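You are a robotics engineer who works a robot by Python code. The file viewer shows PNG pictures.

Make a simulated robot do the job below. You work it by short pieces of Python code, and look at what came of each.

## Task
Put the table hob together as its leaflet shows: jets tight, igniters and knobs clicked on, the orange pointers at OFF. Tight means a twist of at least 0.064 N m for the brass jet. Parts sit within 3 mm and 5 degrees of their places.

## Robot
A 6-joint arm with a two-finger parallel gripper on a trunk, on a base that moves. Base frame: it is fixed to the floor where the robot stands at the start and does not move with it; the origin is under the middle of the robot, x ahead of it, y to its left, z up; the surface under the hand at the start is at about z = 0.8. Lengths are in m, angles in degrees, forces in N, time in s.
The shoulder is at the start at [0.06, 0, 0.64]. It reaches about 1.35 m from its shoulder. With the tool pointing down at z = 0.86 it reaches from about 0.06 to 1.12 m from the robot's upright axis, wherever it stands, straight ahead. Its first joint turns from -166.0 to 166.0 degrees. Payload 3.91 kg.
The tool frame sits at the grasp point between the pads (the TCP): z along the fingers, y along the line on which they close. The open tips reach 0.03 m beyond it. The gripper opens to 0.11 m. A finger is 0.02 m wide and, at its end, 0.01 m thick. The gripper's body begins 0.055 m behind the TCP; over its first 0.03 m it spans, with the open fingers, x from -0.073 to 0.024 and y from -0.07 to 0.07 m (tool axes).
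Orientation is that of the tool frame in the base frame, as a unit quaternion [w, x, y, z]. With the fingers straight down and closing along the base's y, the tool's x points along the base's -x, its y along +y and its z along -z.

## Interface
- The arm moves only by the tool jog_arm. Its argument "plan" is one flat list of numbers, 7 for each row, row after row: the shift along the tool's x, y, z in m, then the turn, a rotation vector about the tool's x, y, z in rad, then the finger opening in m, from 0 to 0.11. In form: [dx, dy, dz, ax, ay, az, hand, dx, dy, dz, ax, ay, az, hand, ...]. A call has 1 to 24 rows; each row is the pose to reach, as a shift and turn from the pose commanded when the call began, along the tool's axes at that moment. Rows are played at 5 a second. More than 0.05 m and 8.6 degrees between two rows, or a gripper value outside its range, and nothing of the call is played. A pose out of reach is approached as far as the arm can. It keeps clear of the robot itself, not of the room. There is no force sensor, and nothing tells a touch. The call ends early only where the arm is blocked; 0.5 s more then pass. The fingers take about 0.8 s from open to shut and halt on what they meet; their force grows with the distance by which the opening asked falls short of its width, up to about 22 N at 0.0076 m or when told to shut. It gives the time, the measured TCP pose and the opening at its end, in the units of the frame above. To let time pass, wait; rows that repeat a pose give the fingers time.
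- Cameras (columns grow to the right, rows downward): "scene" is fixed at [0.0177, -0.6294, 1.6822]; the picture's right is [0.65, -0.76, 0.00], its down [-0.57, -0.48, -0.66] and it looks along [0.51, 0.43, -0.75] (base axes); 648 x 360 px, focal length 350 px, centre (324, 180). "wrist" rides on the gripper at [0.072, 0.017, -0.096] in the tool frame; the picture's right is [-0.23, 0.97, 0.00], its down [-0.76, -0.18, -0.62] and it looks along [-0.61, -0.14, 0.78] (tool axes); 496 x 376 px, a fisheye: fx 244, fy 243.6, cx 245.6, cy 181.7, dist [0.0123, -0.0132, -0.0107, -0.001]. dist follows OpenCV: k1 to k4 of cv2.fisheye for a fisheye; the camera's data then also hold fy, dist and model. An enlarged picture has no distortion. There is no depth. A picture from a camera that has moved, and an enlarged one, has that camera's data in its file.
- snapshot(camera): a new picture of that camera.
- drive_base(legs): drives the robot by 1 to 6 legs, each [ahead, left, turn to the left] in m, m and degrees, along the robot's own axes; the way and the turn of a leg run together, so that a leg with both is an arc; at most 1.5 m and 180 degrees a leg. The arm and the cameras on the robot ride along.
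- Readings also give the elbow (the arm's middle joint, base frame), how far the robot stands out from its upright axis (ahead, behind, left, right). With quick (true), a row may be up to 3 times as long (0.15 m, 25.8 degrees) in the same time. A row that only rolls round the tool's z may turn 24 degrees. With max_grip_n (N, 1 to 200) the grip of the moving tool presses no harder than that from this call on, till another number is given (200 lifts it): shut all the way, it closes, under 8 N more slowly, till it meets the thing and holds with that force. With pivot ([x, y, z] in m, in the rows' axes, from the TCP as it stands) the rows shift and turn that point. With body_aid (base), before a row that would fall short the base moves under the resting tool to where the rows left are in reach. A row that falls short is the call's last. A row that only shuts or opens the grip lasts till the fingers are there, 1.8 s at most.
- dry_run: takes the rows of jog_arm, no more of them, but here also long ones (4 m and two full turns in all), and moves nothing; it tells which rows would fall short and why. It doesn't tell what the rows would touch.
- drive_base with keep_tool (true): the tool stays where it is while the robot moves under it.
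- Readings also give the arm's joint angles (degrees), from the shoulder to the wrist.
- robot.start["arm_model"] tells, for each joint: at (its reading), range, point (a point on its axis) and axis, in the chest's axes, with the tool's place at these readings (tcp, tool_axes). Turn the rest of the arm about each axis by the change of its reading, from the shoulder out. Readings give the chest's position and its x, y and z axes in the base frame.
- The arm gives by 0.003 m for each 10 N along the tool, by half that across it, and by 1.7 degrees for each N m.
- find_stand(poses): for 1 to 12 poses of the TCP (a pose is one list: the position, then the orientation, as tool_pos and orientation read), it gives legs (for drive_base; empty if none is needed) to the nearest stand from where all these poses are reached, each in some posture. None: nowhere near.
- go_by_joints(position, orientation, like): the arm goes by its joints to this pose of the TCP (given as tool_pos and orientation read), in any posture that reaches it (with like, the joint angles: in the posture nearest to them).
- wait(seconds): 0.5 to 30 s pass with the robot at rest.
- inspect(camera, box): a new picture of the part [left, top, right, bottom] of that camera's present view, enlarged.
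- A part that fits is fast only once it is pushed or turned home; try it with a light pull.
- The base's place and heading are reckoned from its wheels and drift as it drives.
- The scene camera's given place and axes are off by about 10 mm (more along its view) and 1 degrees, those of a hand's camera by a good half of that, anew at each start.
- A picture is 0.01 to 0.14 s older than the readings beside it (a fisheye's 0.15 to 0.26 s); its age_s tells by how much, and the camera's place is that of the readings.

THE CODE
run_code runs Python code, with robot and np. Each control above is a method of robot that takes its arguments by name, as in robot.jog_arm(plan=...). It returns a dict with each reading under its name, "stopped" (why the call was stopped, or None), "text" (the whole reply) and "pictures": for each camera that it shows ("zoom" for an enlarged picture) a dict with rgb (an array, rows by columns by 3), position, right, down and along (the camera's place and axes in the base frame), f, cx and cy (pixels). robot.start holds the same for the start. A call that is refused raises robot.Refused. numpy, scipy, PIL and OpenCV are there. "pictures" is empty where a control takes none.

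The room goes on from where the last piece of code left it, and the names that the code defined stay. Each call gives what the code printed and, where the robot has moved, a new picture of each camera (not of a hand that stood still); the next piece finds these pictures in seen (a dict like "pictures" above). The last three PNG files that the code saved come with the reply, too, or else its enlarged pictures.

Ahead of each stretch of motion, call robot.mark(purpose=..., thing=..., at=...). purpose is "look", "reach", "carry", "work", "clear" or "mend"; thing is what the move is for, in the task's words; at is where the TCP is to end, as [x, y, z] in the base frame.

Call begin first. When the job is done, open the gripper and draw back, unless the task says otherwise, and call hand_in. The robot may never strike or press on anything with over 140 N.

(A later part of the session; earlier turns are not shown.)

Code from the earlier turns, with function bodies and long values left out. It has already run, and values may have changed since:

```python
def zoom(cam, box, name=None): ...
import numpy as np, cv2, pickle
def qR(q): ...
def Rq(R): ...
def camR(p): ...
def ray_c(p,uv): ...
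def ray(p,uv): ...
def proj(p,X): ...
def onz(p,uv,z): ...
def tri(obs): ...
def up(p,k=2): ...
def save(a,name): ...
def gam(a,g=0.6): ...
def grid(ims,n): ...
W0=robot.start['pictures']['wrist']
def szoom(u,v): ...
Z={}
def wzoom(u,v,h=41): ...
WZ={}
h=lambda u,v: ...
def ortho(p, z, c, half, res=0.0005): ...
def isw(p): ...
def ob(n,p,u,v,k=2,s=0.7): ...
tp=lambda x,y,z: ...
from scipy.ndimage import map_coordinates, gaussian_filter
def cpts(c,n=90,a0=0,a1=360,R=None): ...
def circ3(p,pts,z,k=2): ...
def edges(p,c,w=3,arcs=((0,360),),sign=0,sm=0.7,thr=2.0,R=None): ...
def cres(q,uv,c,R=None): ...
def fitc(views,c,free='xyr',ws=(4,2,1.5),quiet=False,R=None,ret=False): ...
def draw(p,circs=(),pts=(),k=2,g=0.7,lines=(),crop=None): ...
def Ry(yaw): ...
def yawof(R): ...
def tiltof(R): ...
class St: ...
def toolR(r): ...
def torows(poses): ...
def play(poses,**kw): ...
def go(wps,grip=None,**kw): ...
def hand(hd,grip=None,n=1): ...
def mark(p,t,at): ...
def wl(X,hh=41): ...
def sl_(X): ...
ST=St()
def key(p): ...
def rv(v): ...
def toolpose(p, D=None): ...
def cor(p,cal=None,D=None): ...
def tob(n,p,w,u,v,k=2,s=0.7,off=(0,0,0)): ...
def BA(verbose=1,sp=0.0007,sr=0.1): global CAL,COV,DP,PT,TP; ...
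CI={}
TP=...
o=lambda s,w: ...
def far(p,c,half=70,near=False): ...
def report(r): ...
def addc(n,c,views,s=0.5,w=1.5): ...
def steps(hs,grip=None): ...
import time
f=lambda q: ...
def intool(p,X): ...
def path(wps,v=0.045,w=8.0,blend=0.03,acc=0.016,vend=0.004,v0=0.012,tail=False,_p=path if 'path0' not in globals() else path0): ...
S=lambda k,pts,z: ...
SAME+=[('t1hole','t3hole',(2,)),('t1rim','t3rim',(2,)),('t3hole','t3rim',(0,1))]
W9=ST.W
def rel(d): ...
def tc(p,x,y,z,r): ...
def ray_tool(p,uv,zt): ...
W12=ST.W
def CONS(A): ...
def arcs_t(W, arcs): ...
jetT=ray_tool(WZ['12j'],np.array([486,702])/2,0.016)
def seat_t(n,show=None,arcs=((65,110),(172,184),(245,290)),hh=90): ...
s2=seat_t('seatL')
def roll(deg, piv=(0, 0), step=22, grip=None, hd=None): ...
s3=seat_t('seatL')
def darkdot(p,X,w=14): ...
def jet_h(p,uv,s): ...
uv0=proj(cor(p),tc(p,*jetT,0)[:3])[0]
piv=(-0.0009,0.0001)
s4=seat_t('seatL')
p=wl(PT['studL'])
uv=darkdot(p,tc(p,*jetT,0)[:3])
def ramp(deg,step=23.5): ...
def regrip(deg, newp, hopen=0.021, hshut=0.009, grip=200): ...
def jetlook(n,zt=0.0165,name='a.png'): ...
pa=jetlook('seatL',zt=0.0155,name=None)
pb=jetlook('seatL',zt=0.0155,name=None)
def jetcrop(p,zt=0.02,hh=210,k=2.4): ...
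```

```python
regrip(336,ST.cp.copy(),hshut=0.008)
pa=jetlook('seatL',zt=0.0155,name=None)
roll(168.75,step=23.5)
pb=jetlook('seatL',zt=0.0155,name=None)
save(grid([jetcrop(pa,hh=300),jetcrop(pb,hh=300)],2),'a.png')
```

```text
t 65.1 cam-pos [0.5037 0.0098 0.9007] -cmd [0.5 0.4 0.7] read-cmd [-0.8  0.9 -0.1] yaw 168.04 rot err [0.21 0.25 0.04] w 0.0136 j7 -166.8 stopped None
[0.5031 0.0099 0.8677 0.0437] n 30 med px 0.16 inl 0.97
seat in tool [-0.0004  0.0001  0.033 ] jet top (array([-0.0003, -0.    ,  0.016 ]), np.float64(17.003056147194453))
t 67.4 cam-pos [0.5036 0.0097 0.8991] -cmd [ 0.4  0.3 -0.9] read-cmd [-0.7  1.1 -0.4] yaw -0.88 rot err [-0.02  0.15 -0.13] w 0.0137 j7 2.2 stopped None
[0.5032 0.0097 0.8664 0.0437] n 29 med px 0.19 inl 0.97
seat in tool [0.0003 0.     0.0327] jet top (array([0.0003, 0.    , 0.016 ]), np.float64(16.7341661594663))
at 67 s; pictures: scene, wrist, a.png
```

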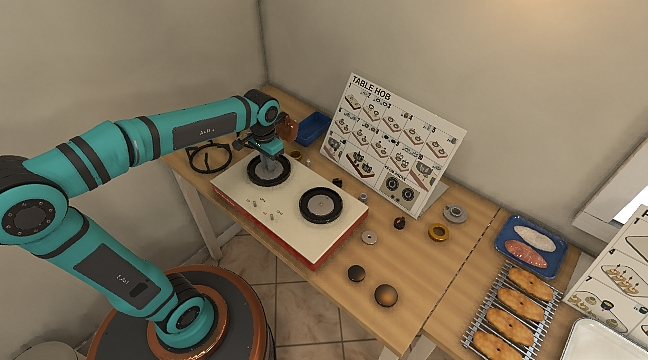

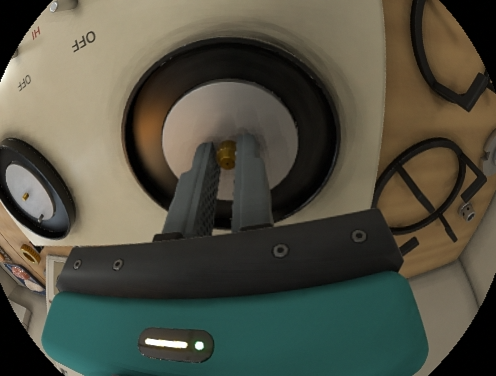

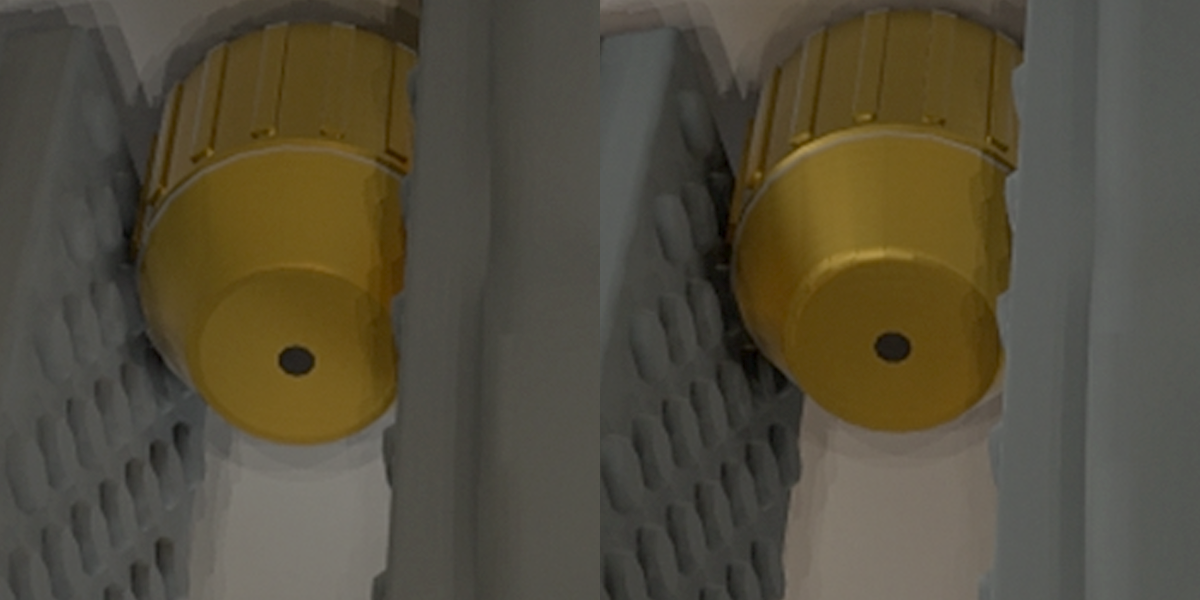

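```python
roll(33.75,step=12)
pc=jetlook('seatL',zt=0.0155,name=None)
save(grid([jetcrop(pb,hh=300),jetcrop(pc,hh=300)],2),'a.png')
```

```text
t 68.7 cam-pos [0.5027 0.0094 0.9005] -cmd [-0.5  0.   0.5] read-cmd [-0.3  0.5 -0.4] yaw -34.50 rot err [-0.    0.21  0.  ] w 0.0136 j7 35.8 stopped None
[0.5017 0.0101 0.8679 0.0437] n 27 med px 0.09 inl 1.00
seat in tool [0.0011 0.     0.0326] jet top (array([ 0.0011, -0.    ,  0.0159]), np.float64(16.723396335672298))
at 69 s; pictures: scene, wrist, a.png
```

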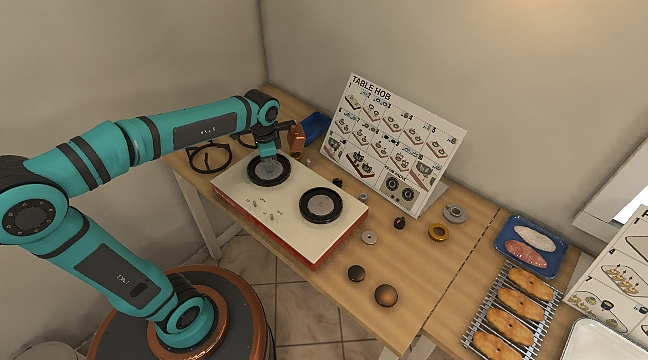

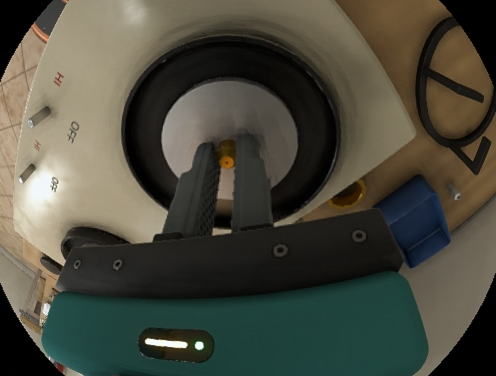

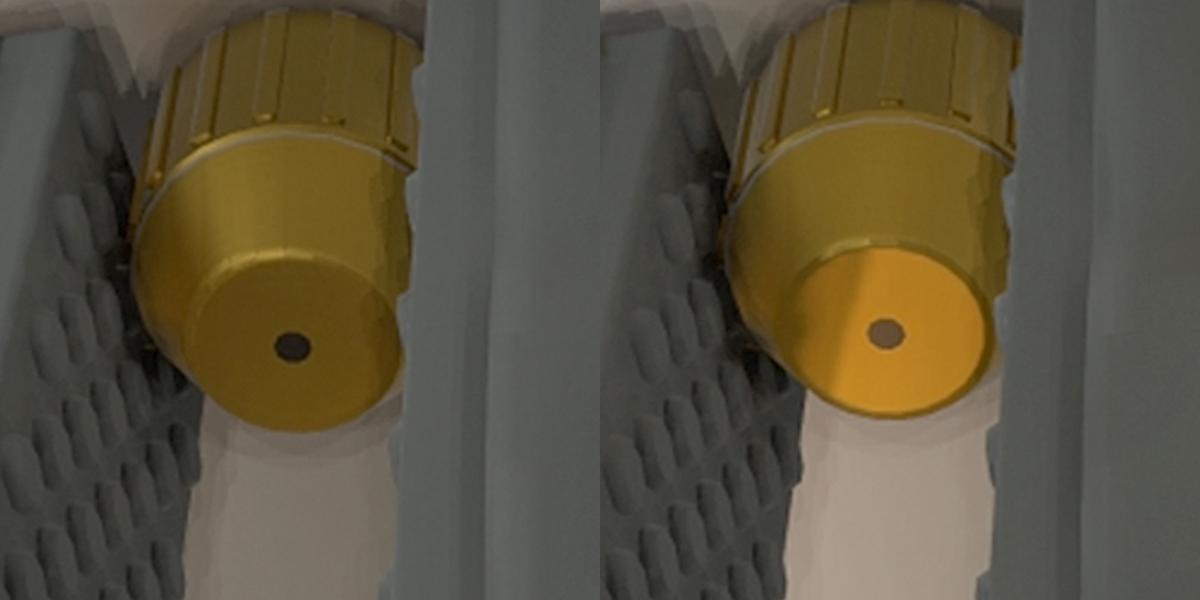

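```python
W13=ST.W
Z['g13']=zoom('scene',[215,85,341,190]); Z['wall']=zoom('scene',[200,0,380,130]); Z['wall2']=zoom('scene',[100,130,300,330])
save(draw(Z['g13']),'a.png'); save(draw(Z['wall']),'b.png'); save(draw(Z['wall2']),'c.png')
```

```text
at 69 s; pictures: a.png, b.png, c.png
```

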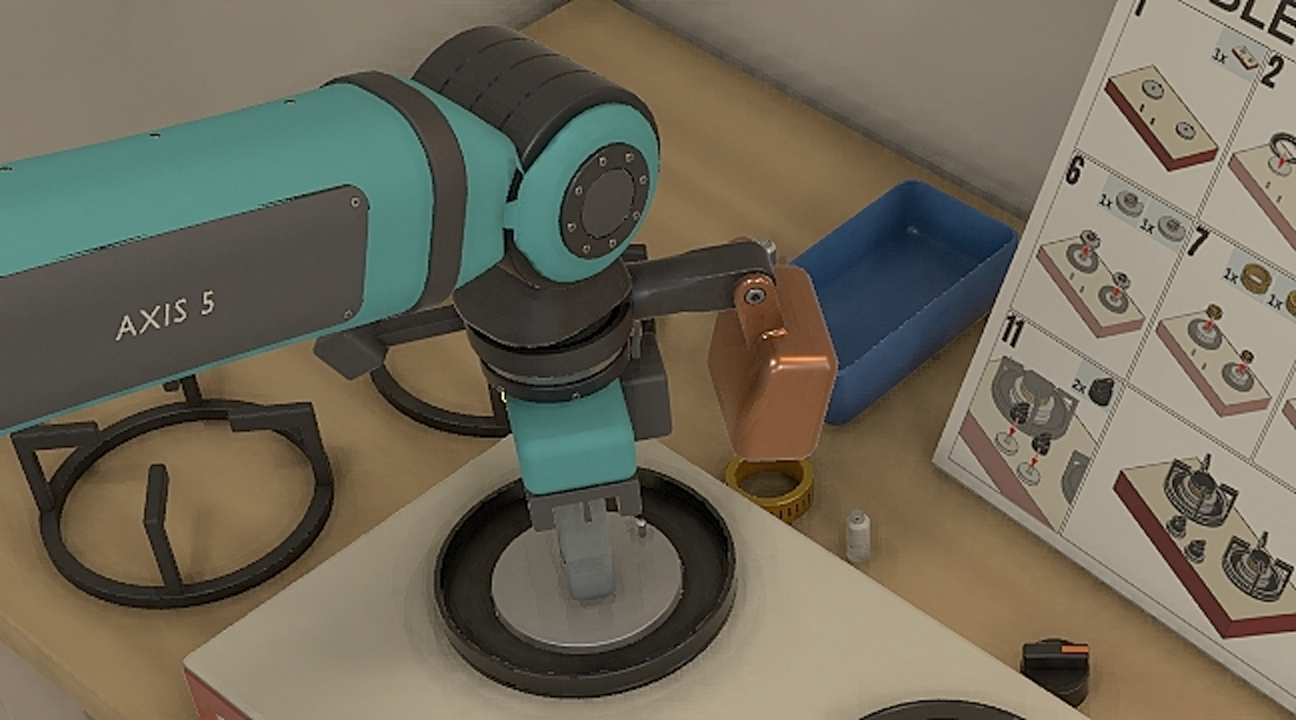

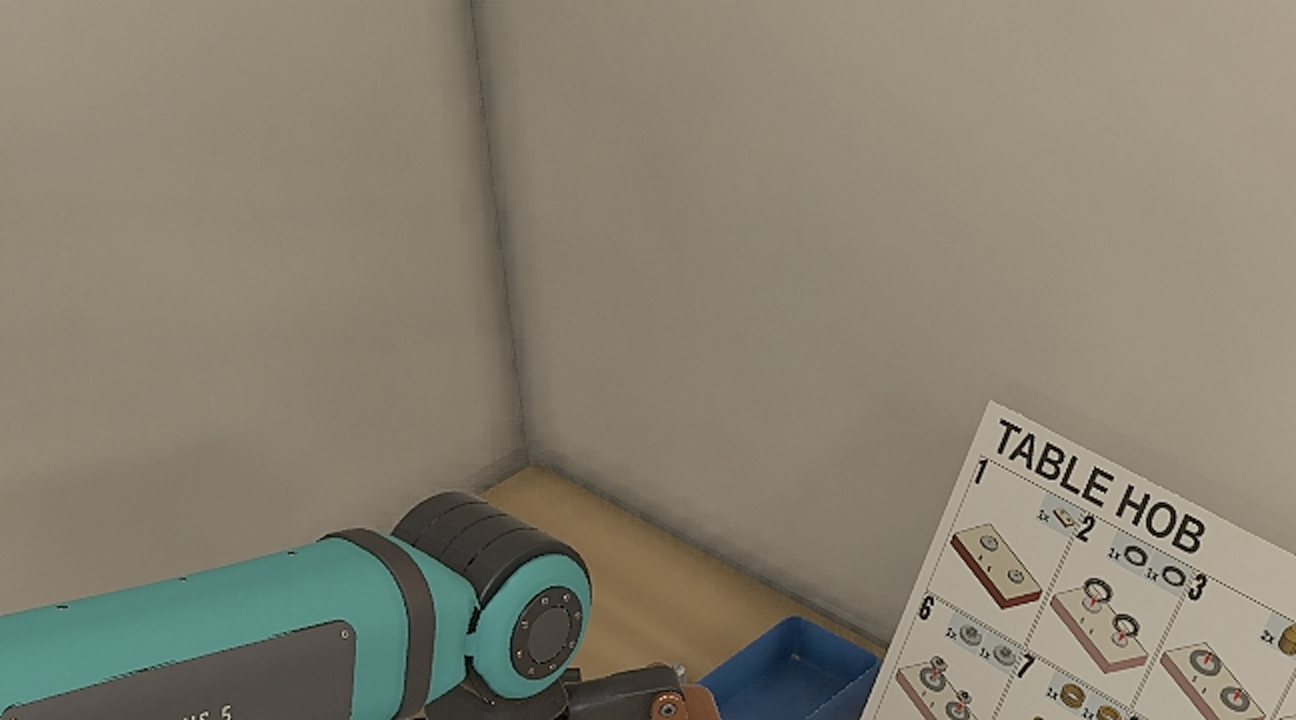

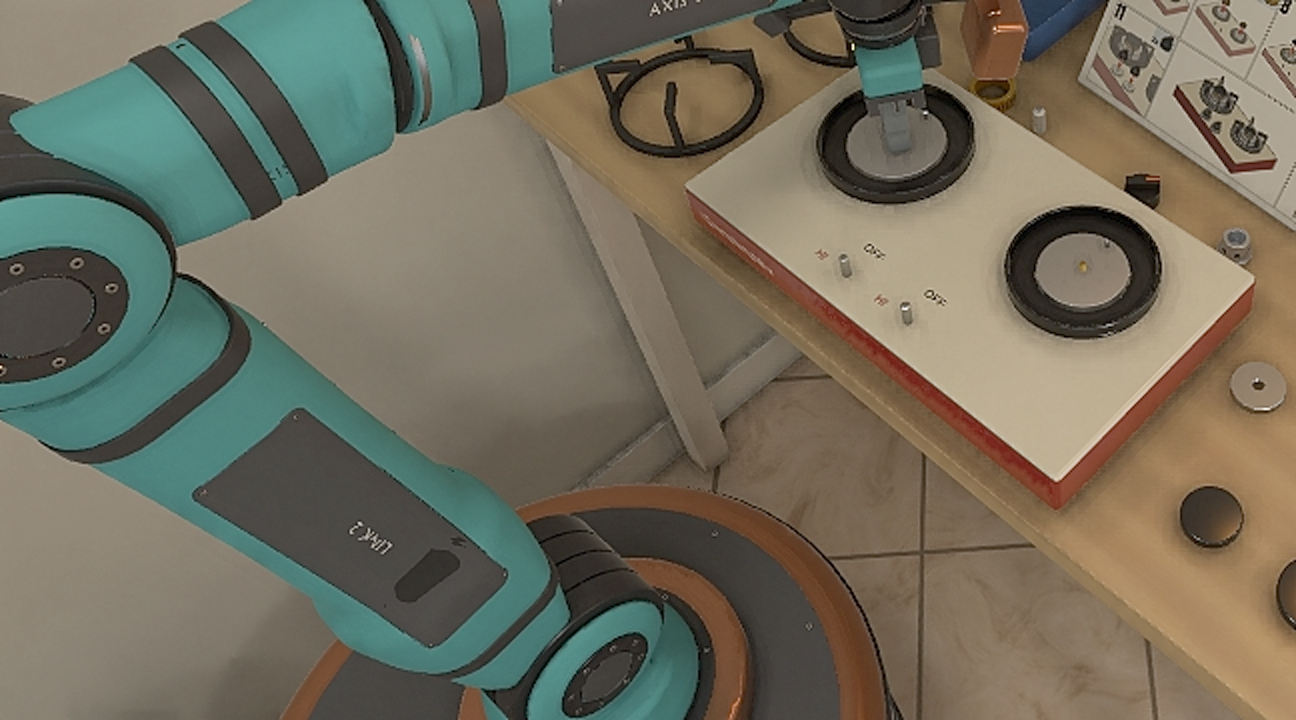

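```python
print('floor junction',onz(cor(Z['wall2']),np.array([(760,400),(640,483),(800,362)])/2,0.0))
a=[(cor(Z['wall']),(527/2,450/2)),(cor(Z['wall']),(471/2,0))]
for p,uv in a: d=ray(p,uv)[0]; print('scene az',np.degrees(np.arctan2(d[1],d[0])))
def vline(obs):
    A=[];b=[]
    for p,uv in obs:
        d=ray(p,uv)[0][:2]; n=np.array([-d[1],d[0]])/np.linalg.norm(d); A.append(n); b.append(n@p['position'][:2])
    return np.linalg.lstsq(np.array(A),np.array(b),rcond=None)[0]
print('corner',vline(a+[(cor(WZ['0g']),(992/2,772/2)),(cor(WZ['0g']),(880/2,715/2))]))
def tray(p,W,uv,mirror=False):
    T,R=toolpose(W); q=cor(p); o=R.T@(q['position']-T); d=ray(q,np.array(uv)/2)[0]@R
    m=np.array([1,-1 if mirror else 1,1]); return o*m,d*m
def tri2(L):
    A=sum(np.eye(3)-np.outer(d,d) for o,d in L); b=sum((np.eye(3)-np.outer(d,d))@o for o,d in L); X=np.linalg.solve(A,b)
    return X,[round(float(np.linalg.norm((np.eye(3)-np.outer(d,d))@(X-o))),4) for o,d in L]
for n,u1,u2 in (('bolt',(363,131),(755,296)),('bot outer',(408,483),(815,458)),('bot inner',(513,400),(738,458)),('top outer',(320,325),(835,365)),('top inner',(405,268),(770,365)),('rail',(730,351),(638,513)),('rail2',(887,275),(533,528))):
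    print(n,*tri2([tray(Z['L12'],W12,u1),tray(Z['g13'],W13,u2,True)]))
for n,u1,u2 in (('cam a',(165,115),(528,200)),('cam b',(222,193),(628,183)),('cam b',(222,193),(648,280)),('cam c',(270,232),(648,280)),('cam d',(165,115),(548,303))):
    print(n,*tri2([tray(Z['g0'],W0,u1),tray(Z['L9'],W9,u2)]))
# wrist joint cap: centre on the joint-6 axis, 0.205 above the TCP
o,d=tray(Z['g13'],W13,(606,199)); T,R=toolpose(W13); X=o+d*(-0.205-o[2])/d[2]; print('cap',R@X)
o,d=tray(Z['g13'],W13,(660,140)); print('cap edge',R@(o+d*((R@X)[1]-(R@o)[1])/(R@d)[1]))
print('leaflet top-left', onz(cor(Z['wall']),(990/2,401/2),1.05),onz(cor(Z['wall']),(990/2,401/2),1.09))
```

```text
floor junction [[0.4977 0.4408 0.    ]
 [0.2917 0.4645 0.    ]
 [0.5841 0.447  0.    ]]
scene az 50.07797672085356
scene az 50.05535857646358
corner [0.9207 0.4575]
bolt [-0.0859  0.0182 -0.1328] [0.0008, 0.0008]
bot outer [-0.1039  0.0435 -0.0547] [0.0023, 0.0023]
bot inner [-0.0713  0.0359 -0.056 ] [0.002, 0.002]
top outer [-0.1142  0.041  -0.107 ] [0.0003, 0.0003]
top inner [-0.0884  0.0313 -0.1035] [0.0005, 0.0005]
rail [-0.0229  0.0567 -0.0571] [0.0, 0.0]
rail2 [ 0.0215  0.0569 -0.0583] [0.001, 0.001]
cam a [ 0.0862  0.029  -0.1274] [0.0106, 0.0106]
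cam b [ 0.0943  0.0084 -0.1235] [0.0098, 0.0098]
cam b [ 0.0965  0.0139 -0.1114] [0.0004, 0.0004]
cam c [ 0.0894  0.0083 -0.1018] [0.0001, 0.0001]
cam d [ 0.0882  0.0351 -0.1146] [0.0, 0.0]
cap [ 0.0041 -0.0444  0.205 ]
cap edge [ 0.0349 -0.0444  0.2156]
leaflet top-left [[ 0.8857 -0.0187  1.05  ]] [[ 0.8307 -0.0569  1.09  ]]
at 69 s; pictures: none, as the robot has not moved
```

```python
mark('clear','brass jet',ST.cp+[0,0,0.045])
hand(0.026)
g=np.r_[PT['jet2'][:2],0.832]
mark('reach','second brass jet',g)
p0=ST.cp.copy()
go([(p0+[0,0,0.048],),(g+[0,-0.12,0.116],0),(g+[0,0,0.11],0),(g+[0,0,0.025],0)],blend=0.03,tail=True)
W14=ST.W
WZ['14j']=wl(PT['jet2']); WZ['14d']=wl(PT['discL']); Z['L14']=szoom(269,170)
c=CI['seatL']
save(draw(WZ['14j'],pts=[PT['jet2']]),'a.png'); save(draw(WZ['14d'],pts=[PT['discL']]),'b.png')
save(draw(Z['L14'],[np.r_[c[:2],0.8674,0.0072]],[np.r_[c[:2],0.8837]],k=6,crop=(c[:3],330)),'c.png')
```

```text
t 69.2 cam-pos [0.5036 0.0107 0.8995] -cmd [ 0.4  1.3 -0.5] read-cmd [0.3 1.6 0.2] yaw -34.62 rot err [ 0.01  0.25 -0.12] w 0.0258 j7 36.0 stopped None
t 73.3 cam-pos [0.5217 0.3827 0.8554] -cmd [ 0.2  0.5 -1.6] read-cmd [-0.6  0.5 -0.9] yaw 0.02 rot err [-0.02 -0.19  0.02] w 0.0258 j7 39.9 stopped None
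at 73 s; pictures: scene, wrist, a.png, b.png, c.png
```

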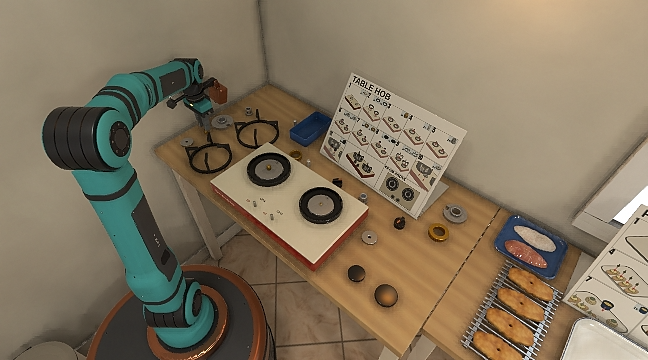

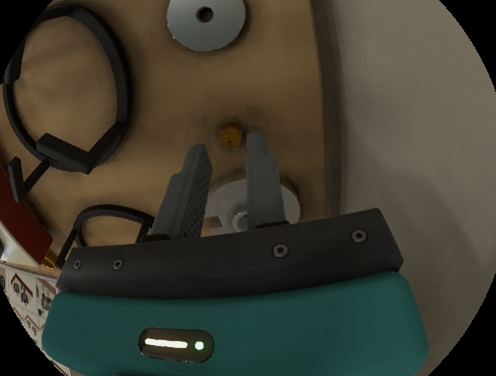

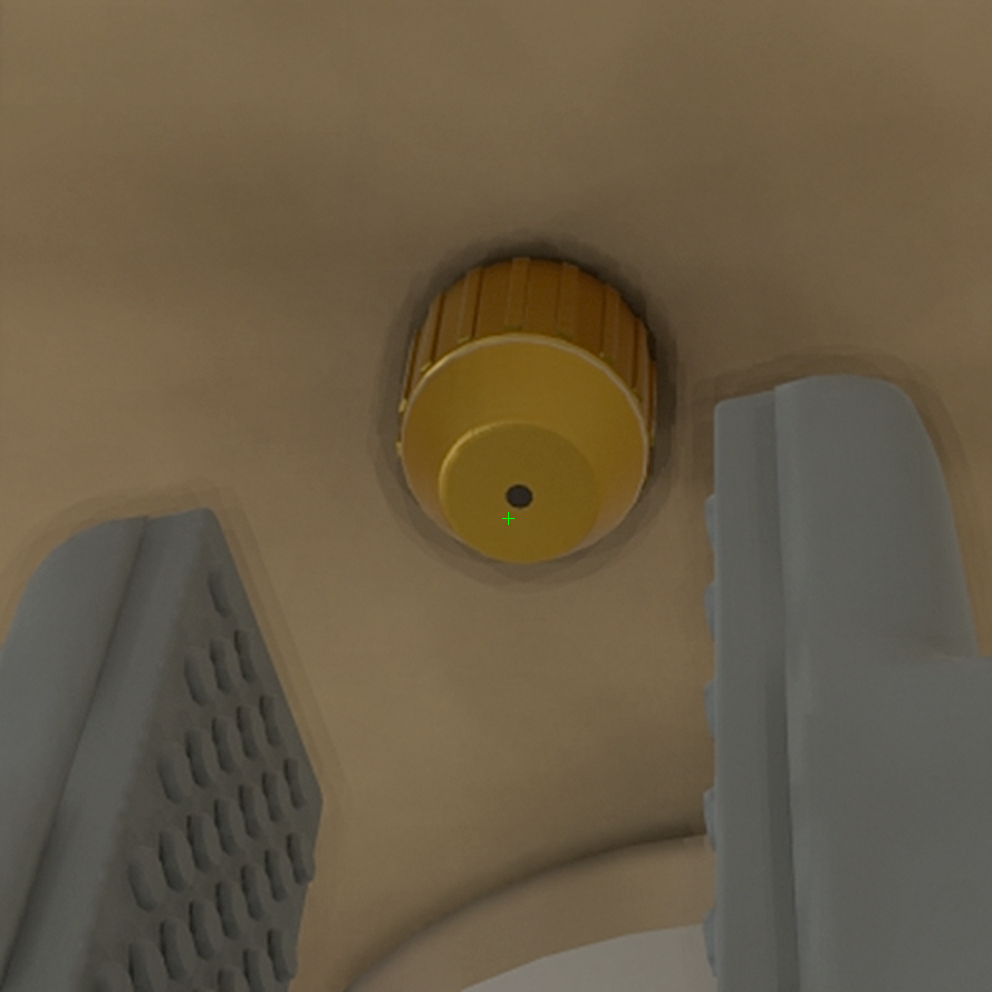

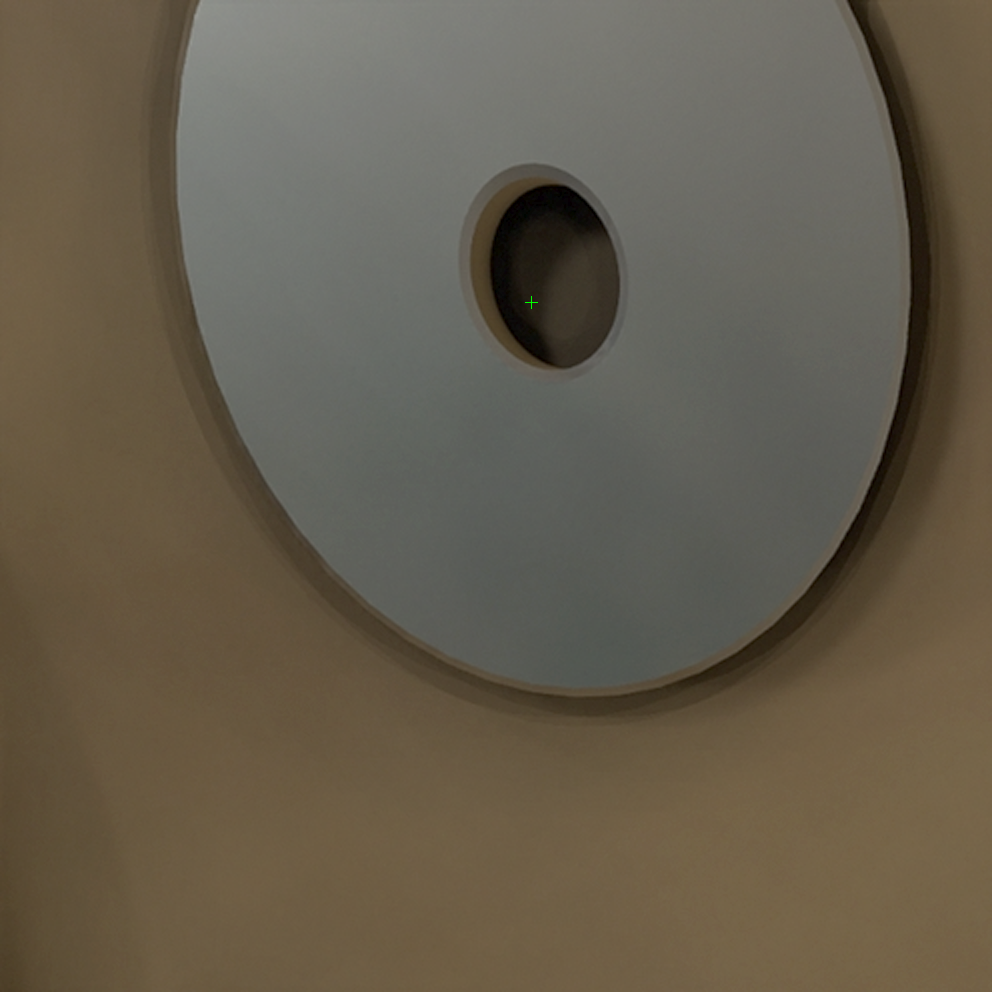

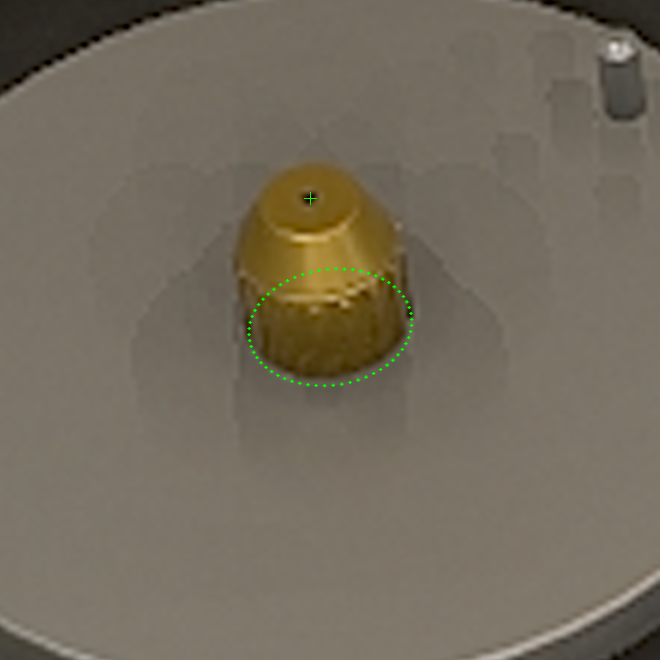

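```python
ob('jet2',WZ['14j'],519,496); ob('discL',WZ['14d'],544,270,2,1)
Z['g14']=szoom(205,115)
dR=fitc([(p,dict(arcs=far(p,PT['discR'],80))) for p in (WZ['1d'],WZ['2d'],WZ['0a'],Z['E2'])],np.r_[PT['discR'][:2],0.8074,0.0228],'xyzr')
addc('dRo',dR,[(p,dict(arcs=far(p,dR,80))) for p in (WZ['1d'],WZ['2d'],WZ['0a'],Z['E2'])])
c=np.r_[onz(cor(WZ['14d']),(272,135),0.8079)[0][:2],dR[2],dR[3]]
c=fitc([(WZ['14d'],dict(arcs=((-120,100),)))],c,'xyz',ws=(8,4,2)); addc('dLo',c,[(WZ['14d'],dict(arcs=((-120,100),)))])
SAME+=[('dRo','dLo',(2,3)),('dRo','discR',(0,1)),('dLo','discL',(0,1))]
t0=time.time(); BA(0); print(time.time()-t0)
print(intool(W14,PT['jet2']), toolpose(W14)[0]-ST.cp, PT['jet2'],PT['discL'],CI['dLo'])
save(draw(Z['g14'],pts=[tc(W14,*TP[n],0)[:3] for n in ('s+1','s+2','s-1','s-2')]),'a.png')
```

```text
[ 0.5382 -0.3662  0.808   0.0223] n 212 med px 0.13 inl 0.93
[0.439  0.3893 0.8096 0.0223] n 73 med px 0.25 inl 0.81
cost 74.2 n 1202
scene rot [ 0.3608  0.3833 -0.2285] t [-5.996  -3.3412  5.5778]
wrist rot [ 0.3294 -0.0029 -0.2708] +- [0.0729 0.0579 0.0562] t [ 2.4477 11.0693 -4.3891] +- [0.2356 0.1283 0.5184]
pose 0 [-0.02 -0.01  0.03] [-0.61 -0.22 -0.89]
pose 1 [ 0.07 -0.04  0.06] [-0.1   1.09  0.1 ]
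pose 2 [ 0.06 -0.07  0.05] [-0.58  0.43  1.99]
pose 3 [-0.09  0.07 -0.06] [-0.33 -0.35 -0.13]
pose 4 [-0.05  0.03 -0.13] [-0.32 -0.37 -0.39]
pose 5 [-0.22  0.02 -0.09] [ 0.39 -0.33 -0.29]
pose 6 [0.08 0.04 0.06] [ 1.17 -0.43  0.01]
pose 7 [ 0.05 -0.01 -0.02] [0.27 0.62 0.2 ]
pose 8 [-0.02 -0.02  0.04] [ 0.64 -0.5  -0.13]
studR w2 [ 0.9 -0.2] [ 0.72 -0.16]
pinR s [ 0.3 -1.1] [ 0.15 -0.56]
pinL s [-0.2 -1. ] [-0.11 -0.57]
ign1 w0 [0.2 1.4] [0.11 0.72]
ign1 w4 [1.  0.2] [0.59 0.14]
spL s [-1.1  0.1] [-0.54  0.06]
f+n s [-1.5  0.5] [-0.66  0.24]
f+n s [1.1 1.4] [0.53 0.65]
f+f w0 [ -0.2 -11. ] [-0.02 -1.43]
f+f s [-1.2 -0.8] [-0.54 -0.38]
b+1 s [-0.3 -1.5] [-0.15 -0.73]
b+2 s [-0.2 -1.7] [-0.12 -0.84]
64.35316705703735
[0.0015 0.0005 0.0398] [ 0.0008  0.     -0.0017] [0.5211 0.3826 0.8156] [0.4393 0.3883 0.8076] [0.4395 0.3884 0.8074 0.0227]
at 73 s; pictures: a.png
```

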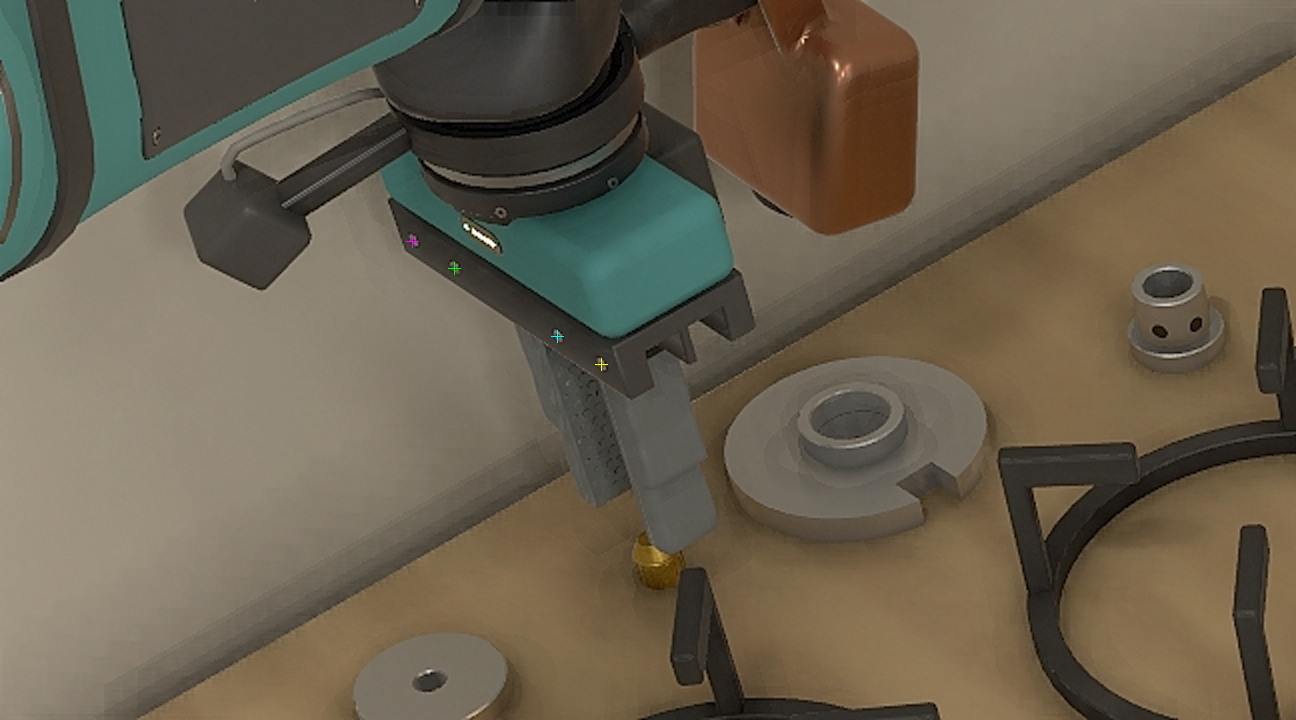

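```python
g=rel([0.0013,0.0005,0.0238])
mark('reach','second brass jet',g)
go([(g+[0,0,0.014],),(g,)],v=0.012,v0=0.006,vend=0.003,blend=0.004)
steps([0.0175,0.0100])
p=WZ['15j']=wl(PT['jet2']-[0,0,0.005])
uv=darkdot(p,tc(p,0,0,0.016,0)[:3],18); jetT=ray_tool(p,uv,0.016); print(jetT)
save(draw(p,[tc(p,*jetT,0.0045),tc(p,*(jetT+[0,0,0.0057]),0.0072),tc(p,*(jetT+[0,0,0.0155]),0.0072)]),'a.png')
```

```text
t 74.4 cam-pos [0.5201 0.3832 0.8326] -cmd [-0.1  0.6 -0.6] read-cmd [-1.2  1.6 -0.8] yaw 0.01 rot err [-0.1  -0.2   0.01] w 0.0258 j7 40.0 stopped None
t 75.1 cam-pos [0.5194 0.3837 0.8311] -cmd [-0.9  1.  -2.1] read-cmd [-1.1  1.9 -0.6] yaw 0.11 rot err [-0.03  0.04  0.11] w 0.0136 j7 40.1 stopped None
[ 0.0009 -0.0004  0.016 ]
at 75 s; pictures: scene, wrist, a.png
```

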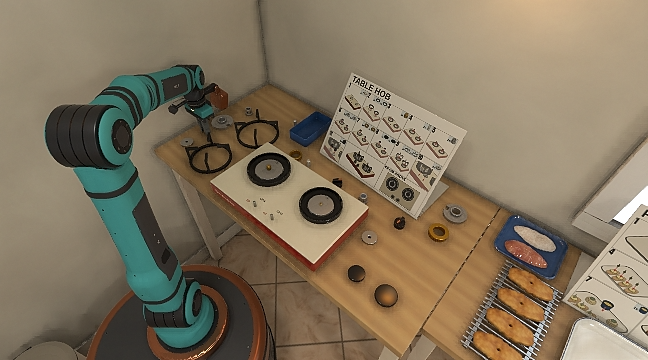

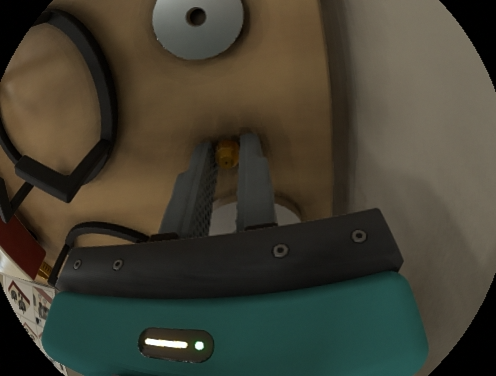

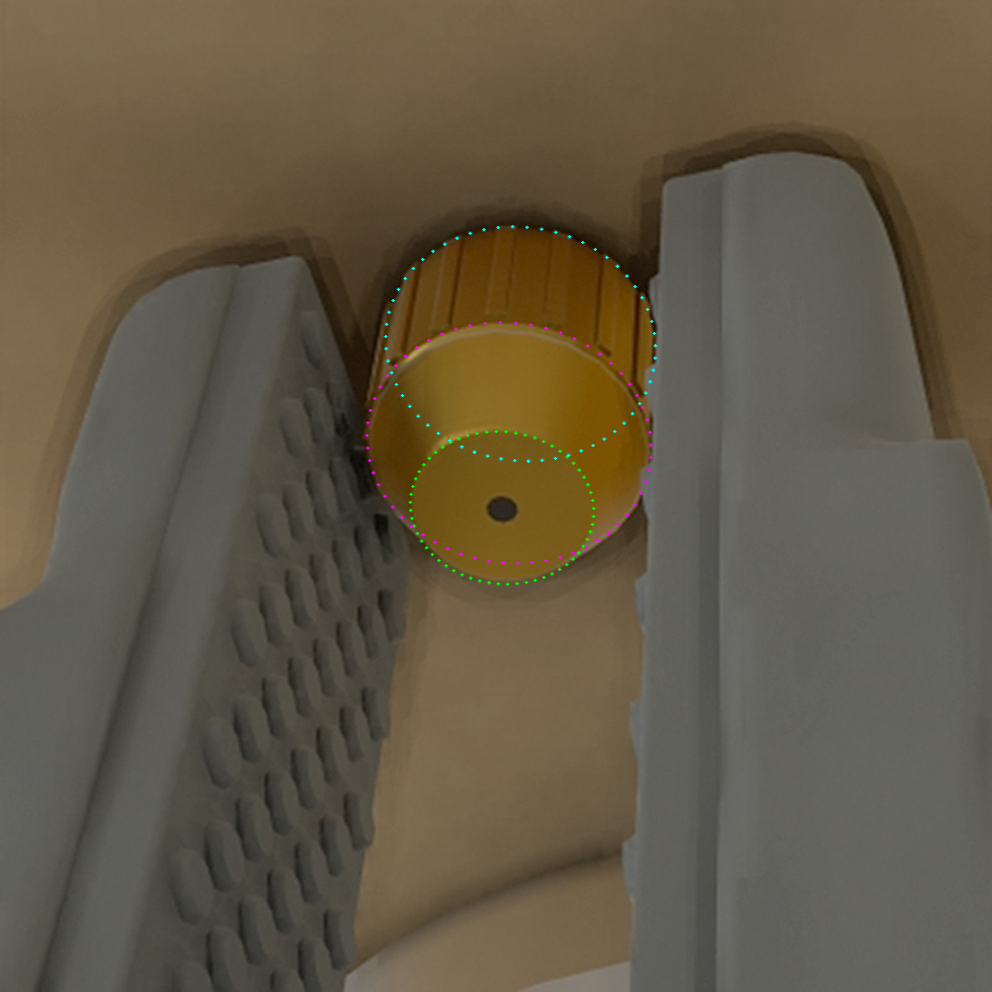

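```python
Y=144; jetT=np.array([0.0008,0,0.016])
tg=np.r_[PT['studR'][:2]-(Ry(Y)@jetT)[:2]-[0.0002,0.0002],0.8753+0.004+0.032]
mark('carry','second brass jet',tg-[0,0,0.008])
p0=ST.cp.copy()
go([(p0+[0,0,0.107],0),([0.517,0.28,0.942],4),(tg+[0,0,0.028],Y),(tg,Y)],v=0.044,acc=0.013,v0=0.006,tail=True)
W16=ST.W
s0=seat_t('seatR',show='b.png',hh=80)
p=wl(PT['studR']); uv=darkdot(p,tc(p,*jetT,0)[:3],18); jetT=ray_tool(p,uv,0.016); print('jet',jetT,'seat',s0)
save(draw(p,pts=[tc(p,*jetT,0)[:3]],circs=[tc(p,s0[0],s0[1],s0[2]-0.0005,0.003)]),'a.png')
```

```text
t 78.6 cam-pos [0.5098 0.0531 0.9414] -cmd [0.6 0.7 0.7] read-cmd [-0.1  1.6  0.1] yaw 69.08 rot err [-0.1   0.07  0.04] w 0.0138 j7 -62.1 stopped None
t 82.1 cam-pos [ 0.501  -0.2099  0.9111] -cmd [ 0.9  0.1 -0.2] read-cmd [ 0.6  1.7 -0.9] yaw 143.82 rot err [ 0.07 -0.03 -0.18] w 0.0138 j7 -169.2 stopped None
[ 0.5013 -0.2096  0.8669  0.0378] n 30 med px 0.14 inl 1.00
jet [0.0007 0.0002 0.016 ] seat [ 0.0001 -0.0003  0.0443]
at 82 s; pictures: scene, wrist, b.png, a.png
```

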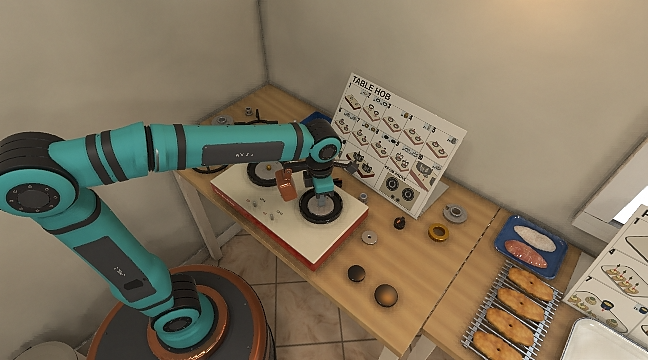

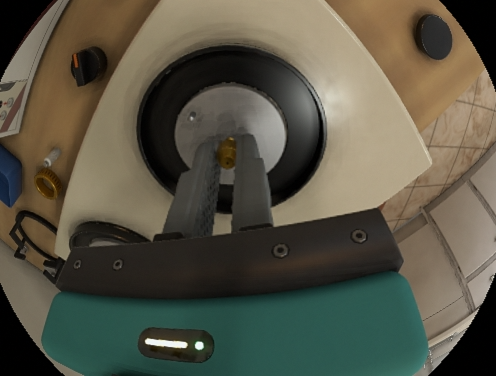

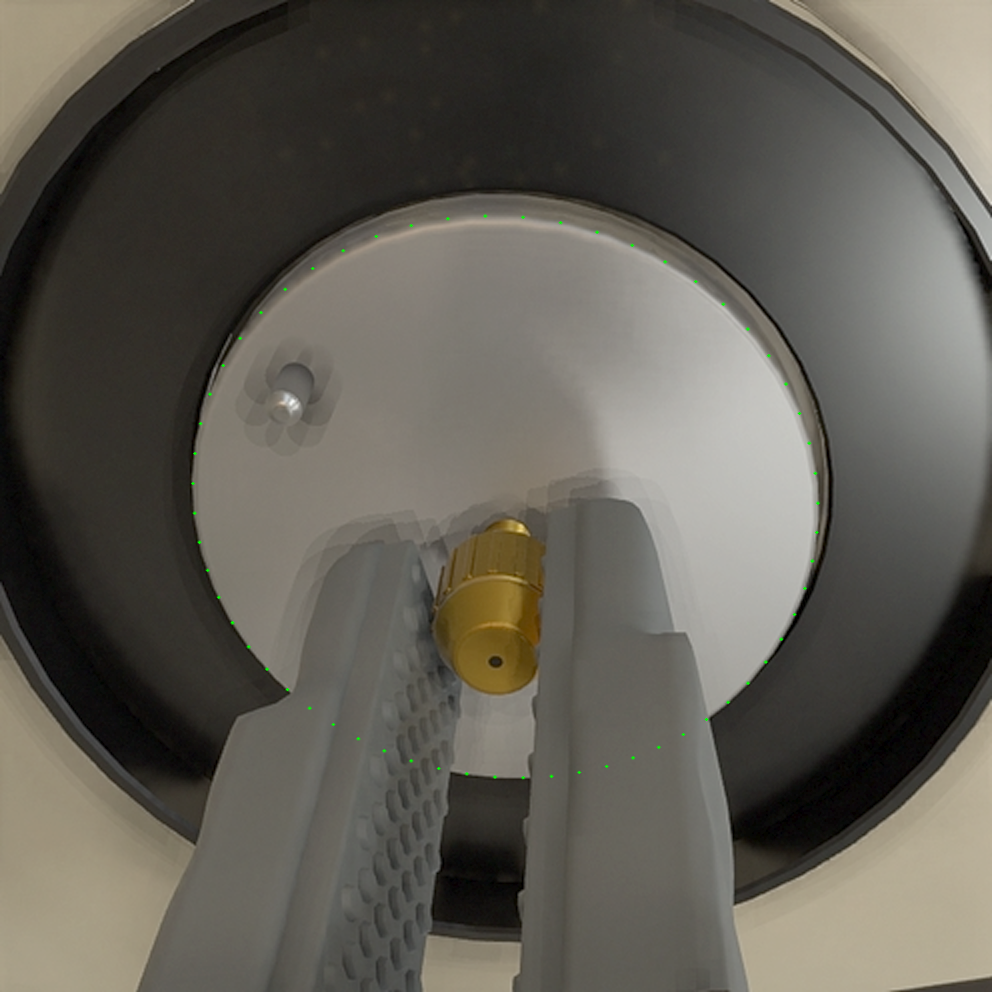

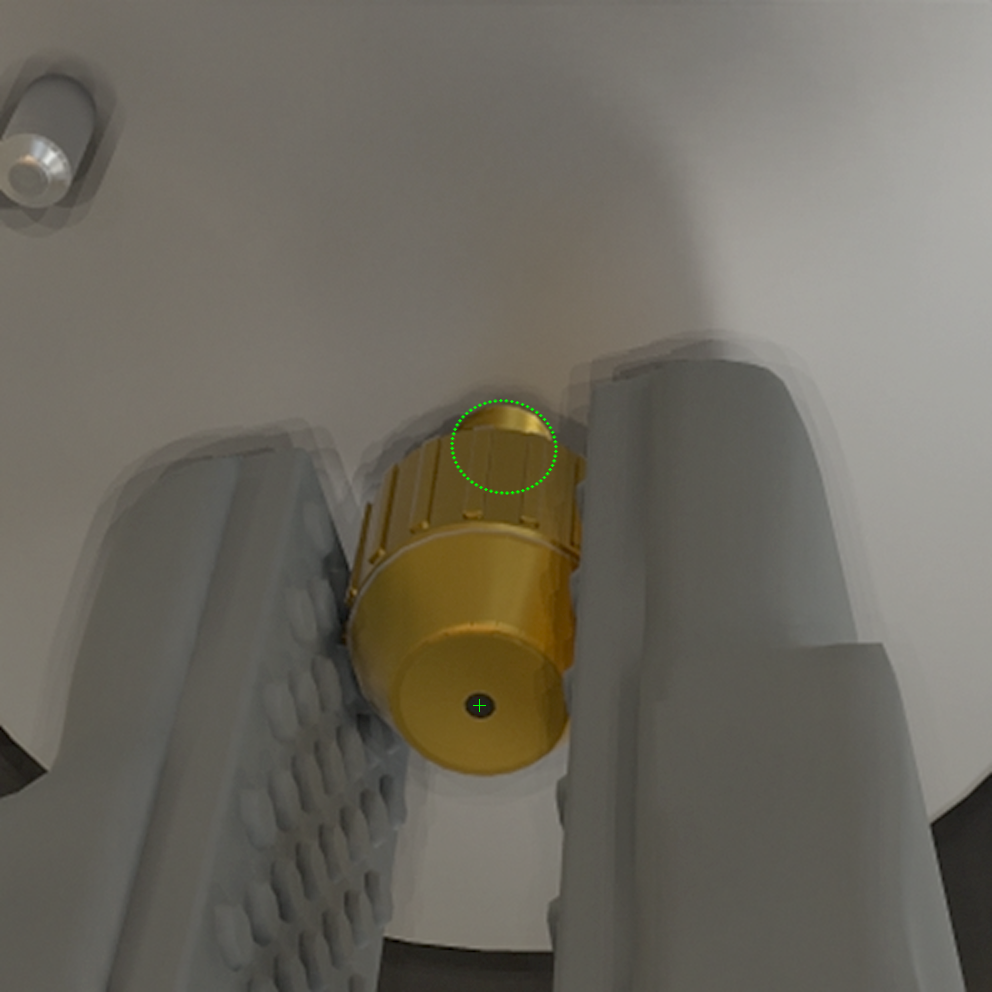

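```python
g=rel([-0.0001,-0.0003,0.0092])
mark('work','second brass jet',g)
go([(g+[0,0,0.007],),(g,)],v=0.003,v0=0.002,vend=0.001,blend=0.001)
def jetlook(n,zt=0.0165,name=None):
    s=seat_t(n,hh=85); p=wl(CI[n][:3]+[0,0,0.009]); X=tc(p,s[0],s[1],zt,0)[:3]
    uv=darkdot(p,X,18); print('seat in tool',s,'jet top',jet_h(p,uv,s)); 
    if name: save(draw(p,pts=[X]),name)
    return p,s,jet_h(p,uv,s)[1]
pa,s,hj=jetlook('seatR')
if hj<20.8:
    roll(340,(0.0002,0),step=23.5)
    pb,s,hj=jetlook('seatR')
    save(grid([jetcrop(pa,hh=300),jetcrop(pb,hh=300)],2),'a.png')
else: save(jetcrop(pa,hh=300),'a.png')
```

```text
t 83.1 cam-pos [ 0.5012 -0.2112  0.9038] -cmd [ 1.1 -1.5  1.7] read-cmd [ 0.1 -1.4  2.4] yaw 143.86 rot err [ 0.05 -0.03 -0.14] w 0.0139 j7 -169.4 stopped None
[ 0.5008 -0.2115  0.8655  0.0378] n 30 med px 0.07 inl 1.00
seat in tool [-0.0001  0.0005  0.0383] jet top (array([0.    , 0.    , 0.0167]), np.float64(21.62340033386203))
at 83 s; pictures: scene, wrist, a.png
```

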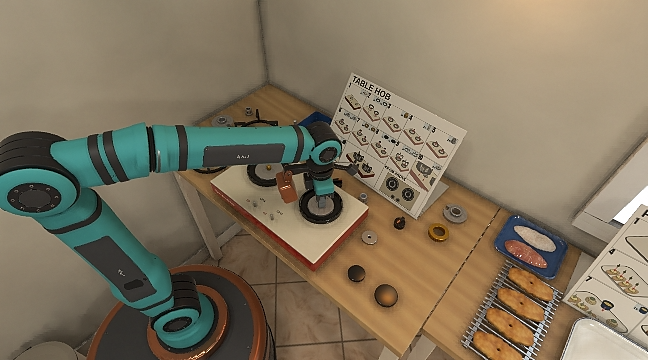

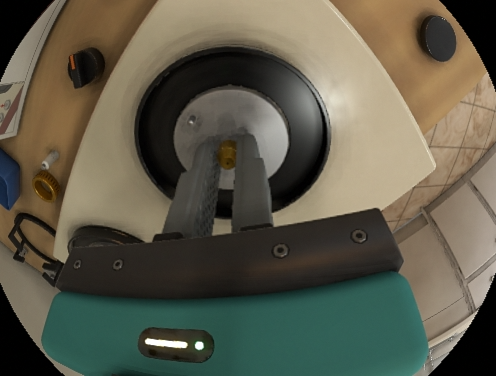

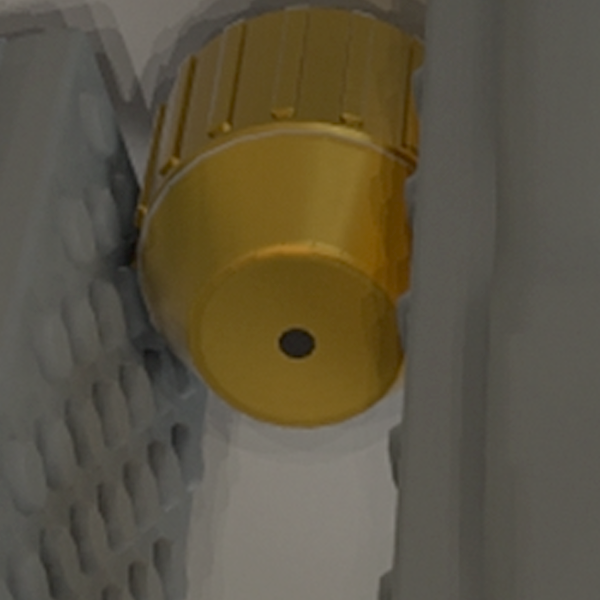

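```python
roll(340,(0.0002,0),step=23.5)
pb,s,hj=jetlook('seatR')
save(grid([jetcrop(pa,hh=300),jetcrop(pb,hh=300)],2),'a.png')
```

```text
t 86.9 cam-pos [ 0.5007 -0.2102  0.9015] -cmd [ 0.6 -0.4 -0.6] read-cmd [-0.3  1.3 -0.7] yaw 163.72 rot err [-0.1   0.08 -0.28] w 0.0141 j7 170.9 stopped None
[ 0.5007 -0.2102  0.8661  0.0378] n 30 med px 0.16 inl 1.00
seat in tool [0.     0.     0.0354] jet top (array([ 0.    , -0.0001,  0.0167]), np.float64(18.719312074795276))
at 87 s; pictures: scene, wrist, a.png
```

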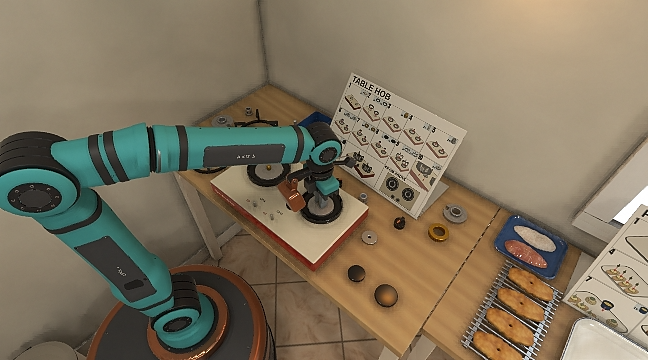

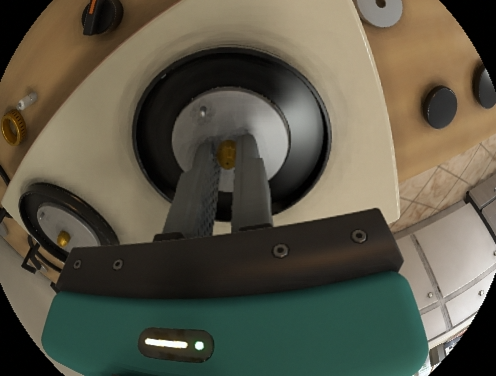

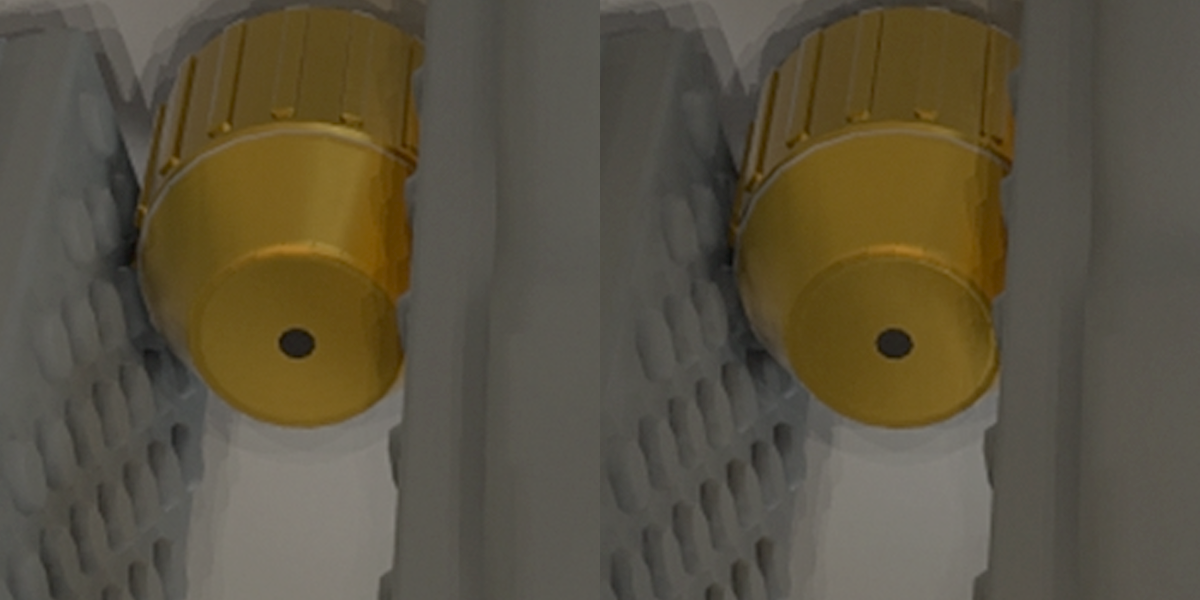

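```python
regrip(340,ST.cp+[0,0,-0.0015])
roll(340,step=23.5)
pa,s,hj=jetlook('seatR',0.016)
regrip(340,ST.cp+[0,0,-0.0007],hshut=0.008)
pb,s,hj=jetlook('seatR',0.016)
roll(340,step=23.5)
pc,s,hj=jetlook('seatR',0.016)
save(grid([jetcrop(pb,hh=300),jetcrop(pc,hh=300)],2),'a.png')
```

```text
t 91.8 cam-pos [ 0.501  -0.2106  0.9003] -cmd [ 0.9 -0.8 -0.3] read-cmd [-1.4 -0.2  0.4] yaw 143.88 rot err [ 0.03  0.38 -0.12] w 0.0142 j7 -169.2 stopped None
t 95.5 cam-pos [ 0.5025 -0.2101  0.9   ] -cmd [ 2.3 -0.3 -0.6] read-cmd [-0.1  0.6 -1.1] yaw 163.89 rot err [-0.05 -0.13 -0.11] w 0.0141 j7 170.6 stopped None
[ 0.5023 -0.2099  0.8673  0.0378] n 29 med px 0.08 inl 1.00
seat in tool [-0.0003 -0.0001  0.0327] jet top (array([-0.0003,  0.    ,  0.0149]), np.float64(17.84321943578109))
t 100.6 cam-pos [ 0.5003 -0.2098  0.8999] -cmd [ 0.2 -0.1  0. ] read-cmd [-0.1  0.8 -0.2] yaw 144.16 rot err [-0.09  0.27  0.16] w 0.0142 j7 -169.5 stopped None
[ 0.501  -0.2105  0.8665  0.0378] n 30 med px 0.12 inl 1.00
seat in tool [ 0.001  -0.      0.0335] jet top (array([0.001 , 0.0001, 0.0155]), np.float64(18.030903609587416))
t 104.3 cam-pos [ 0.5021 -0.2104  0.8992] -cmd [ 2.  -0.7 -0.7] read-cmd [-0.2  1.   0. ] yaw 163.79 rot err [-0.49 -0.07 -0.21] w 0.0141 j7 170.9 stopped None
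[ 0.5018 -0.2105  0.8666  0.0378] n 29 med px 0.14 inl 1.00
seat in tool [-0.0004 -0.      0.0326] jet top (array([-0.0004, -0.    ,  0.0159]), np.float64(16.77045038179907))
at 104 s; pictures: scene, wrist, a.png
```

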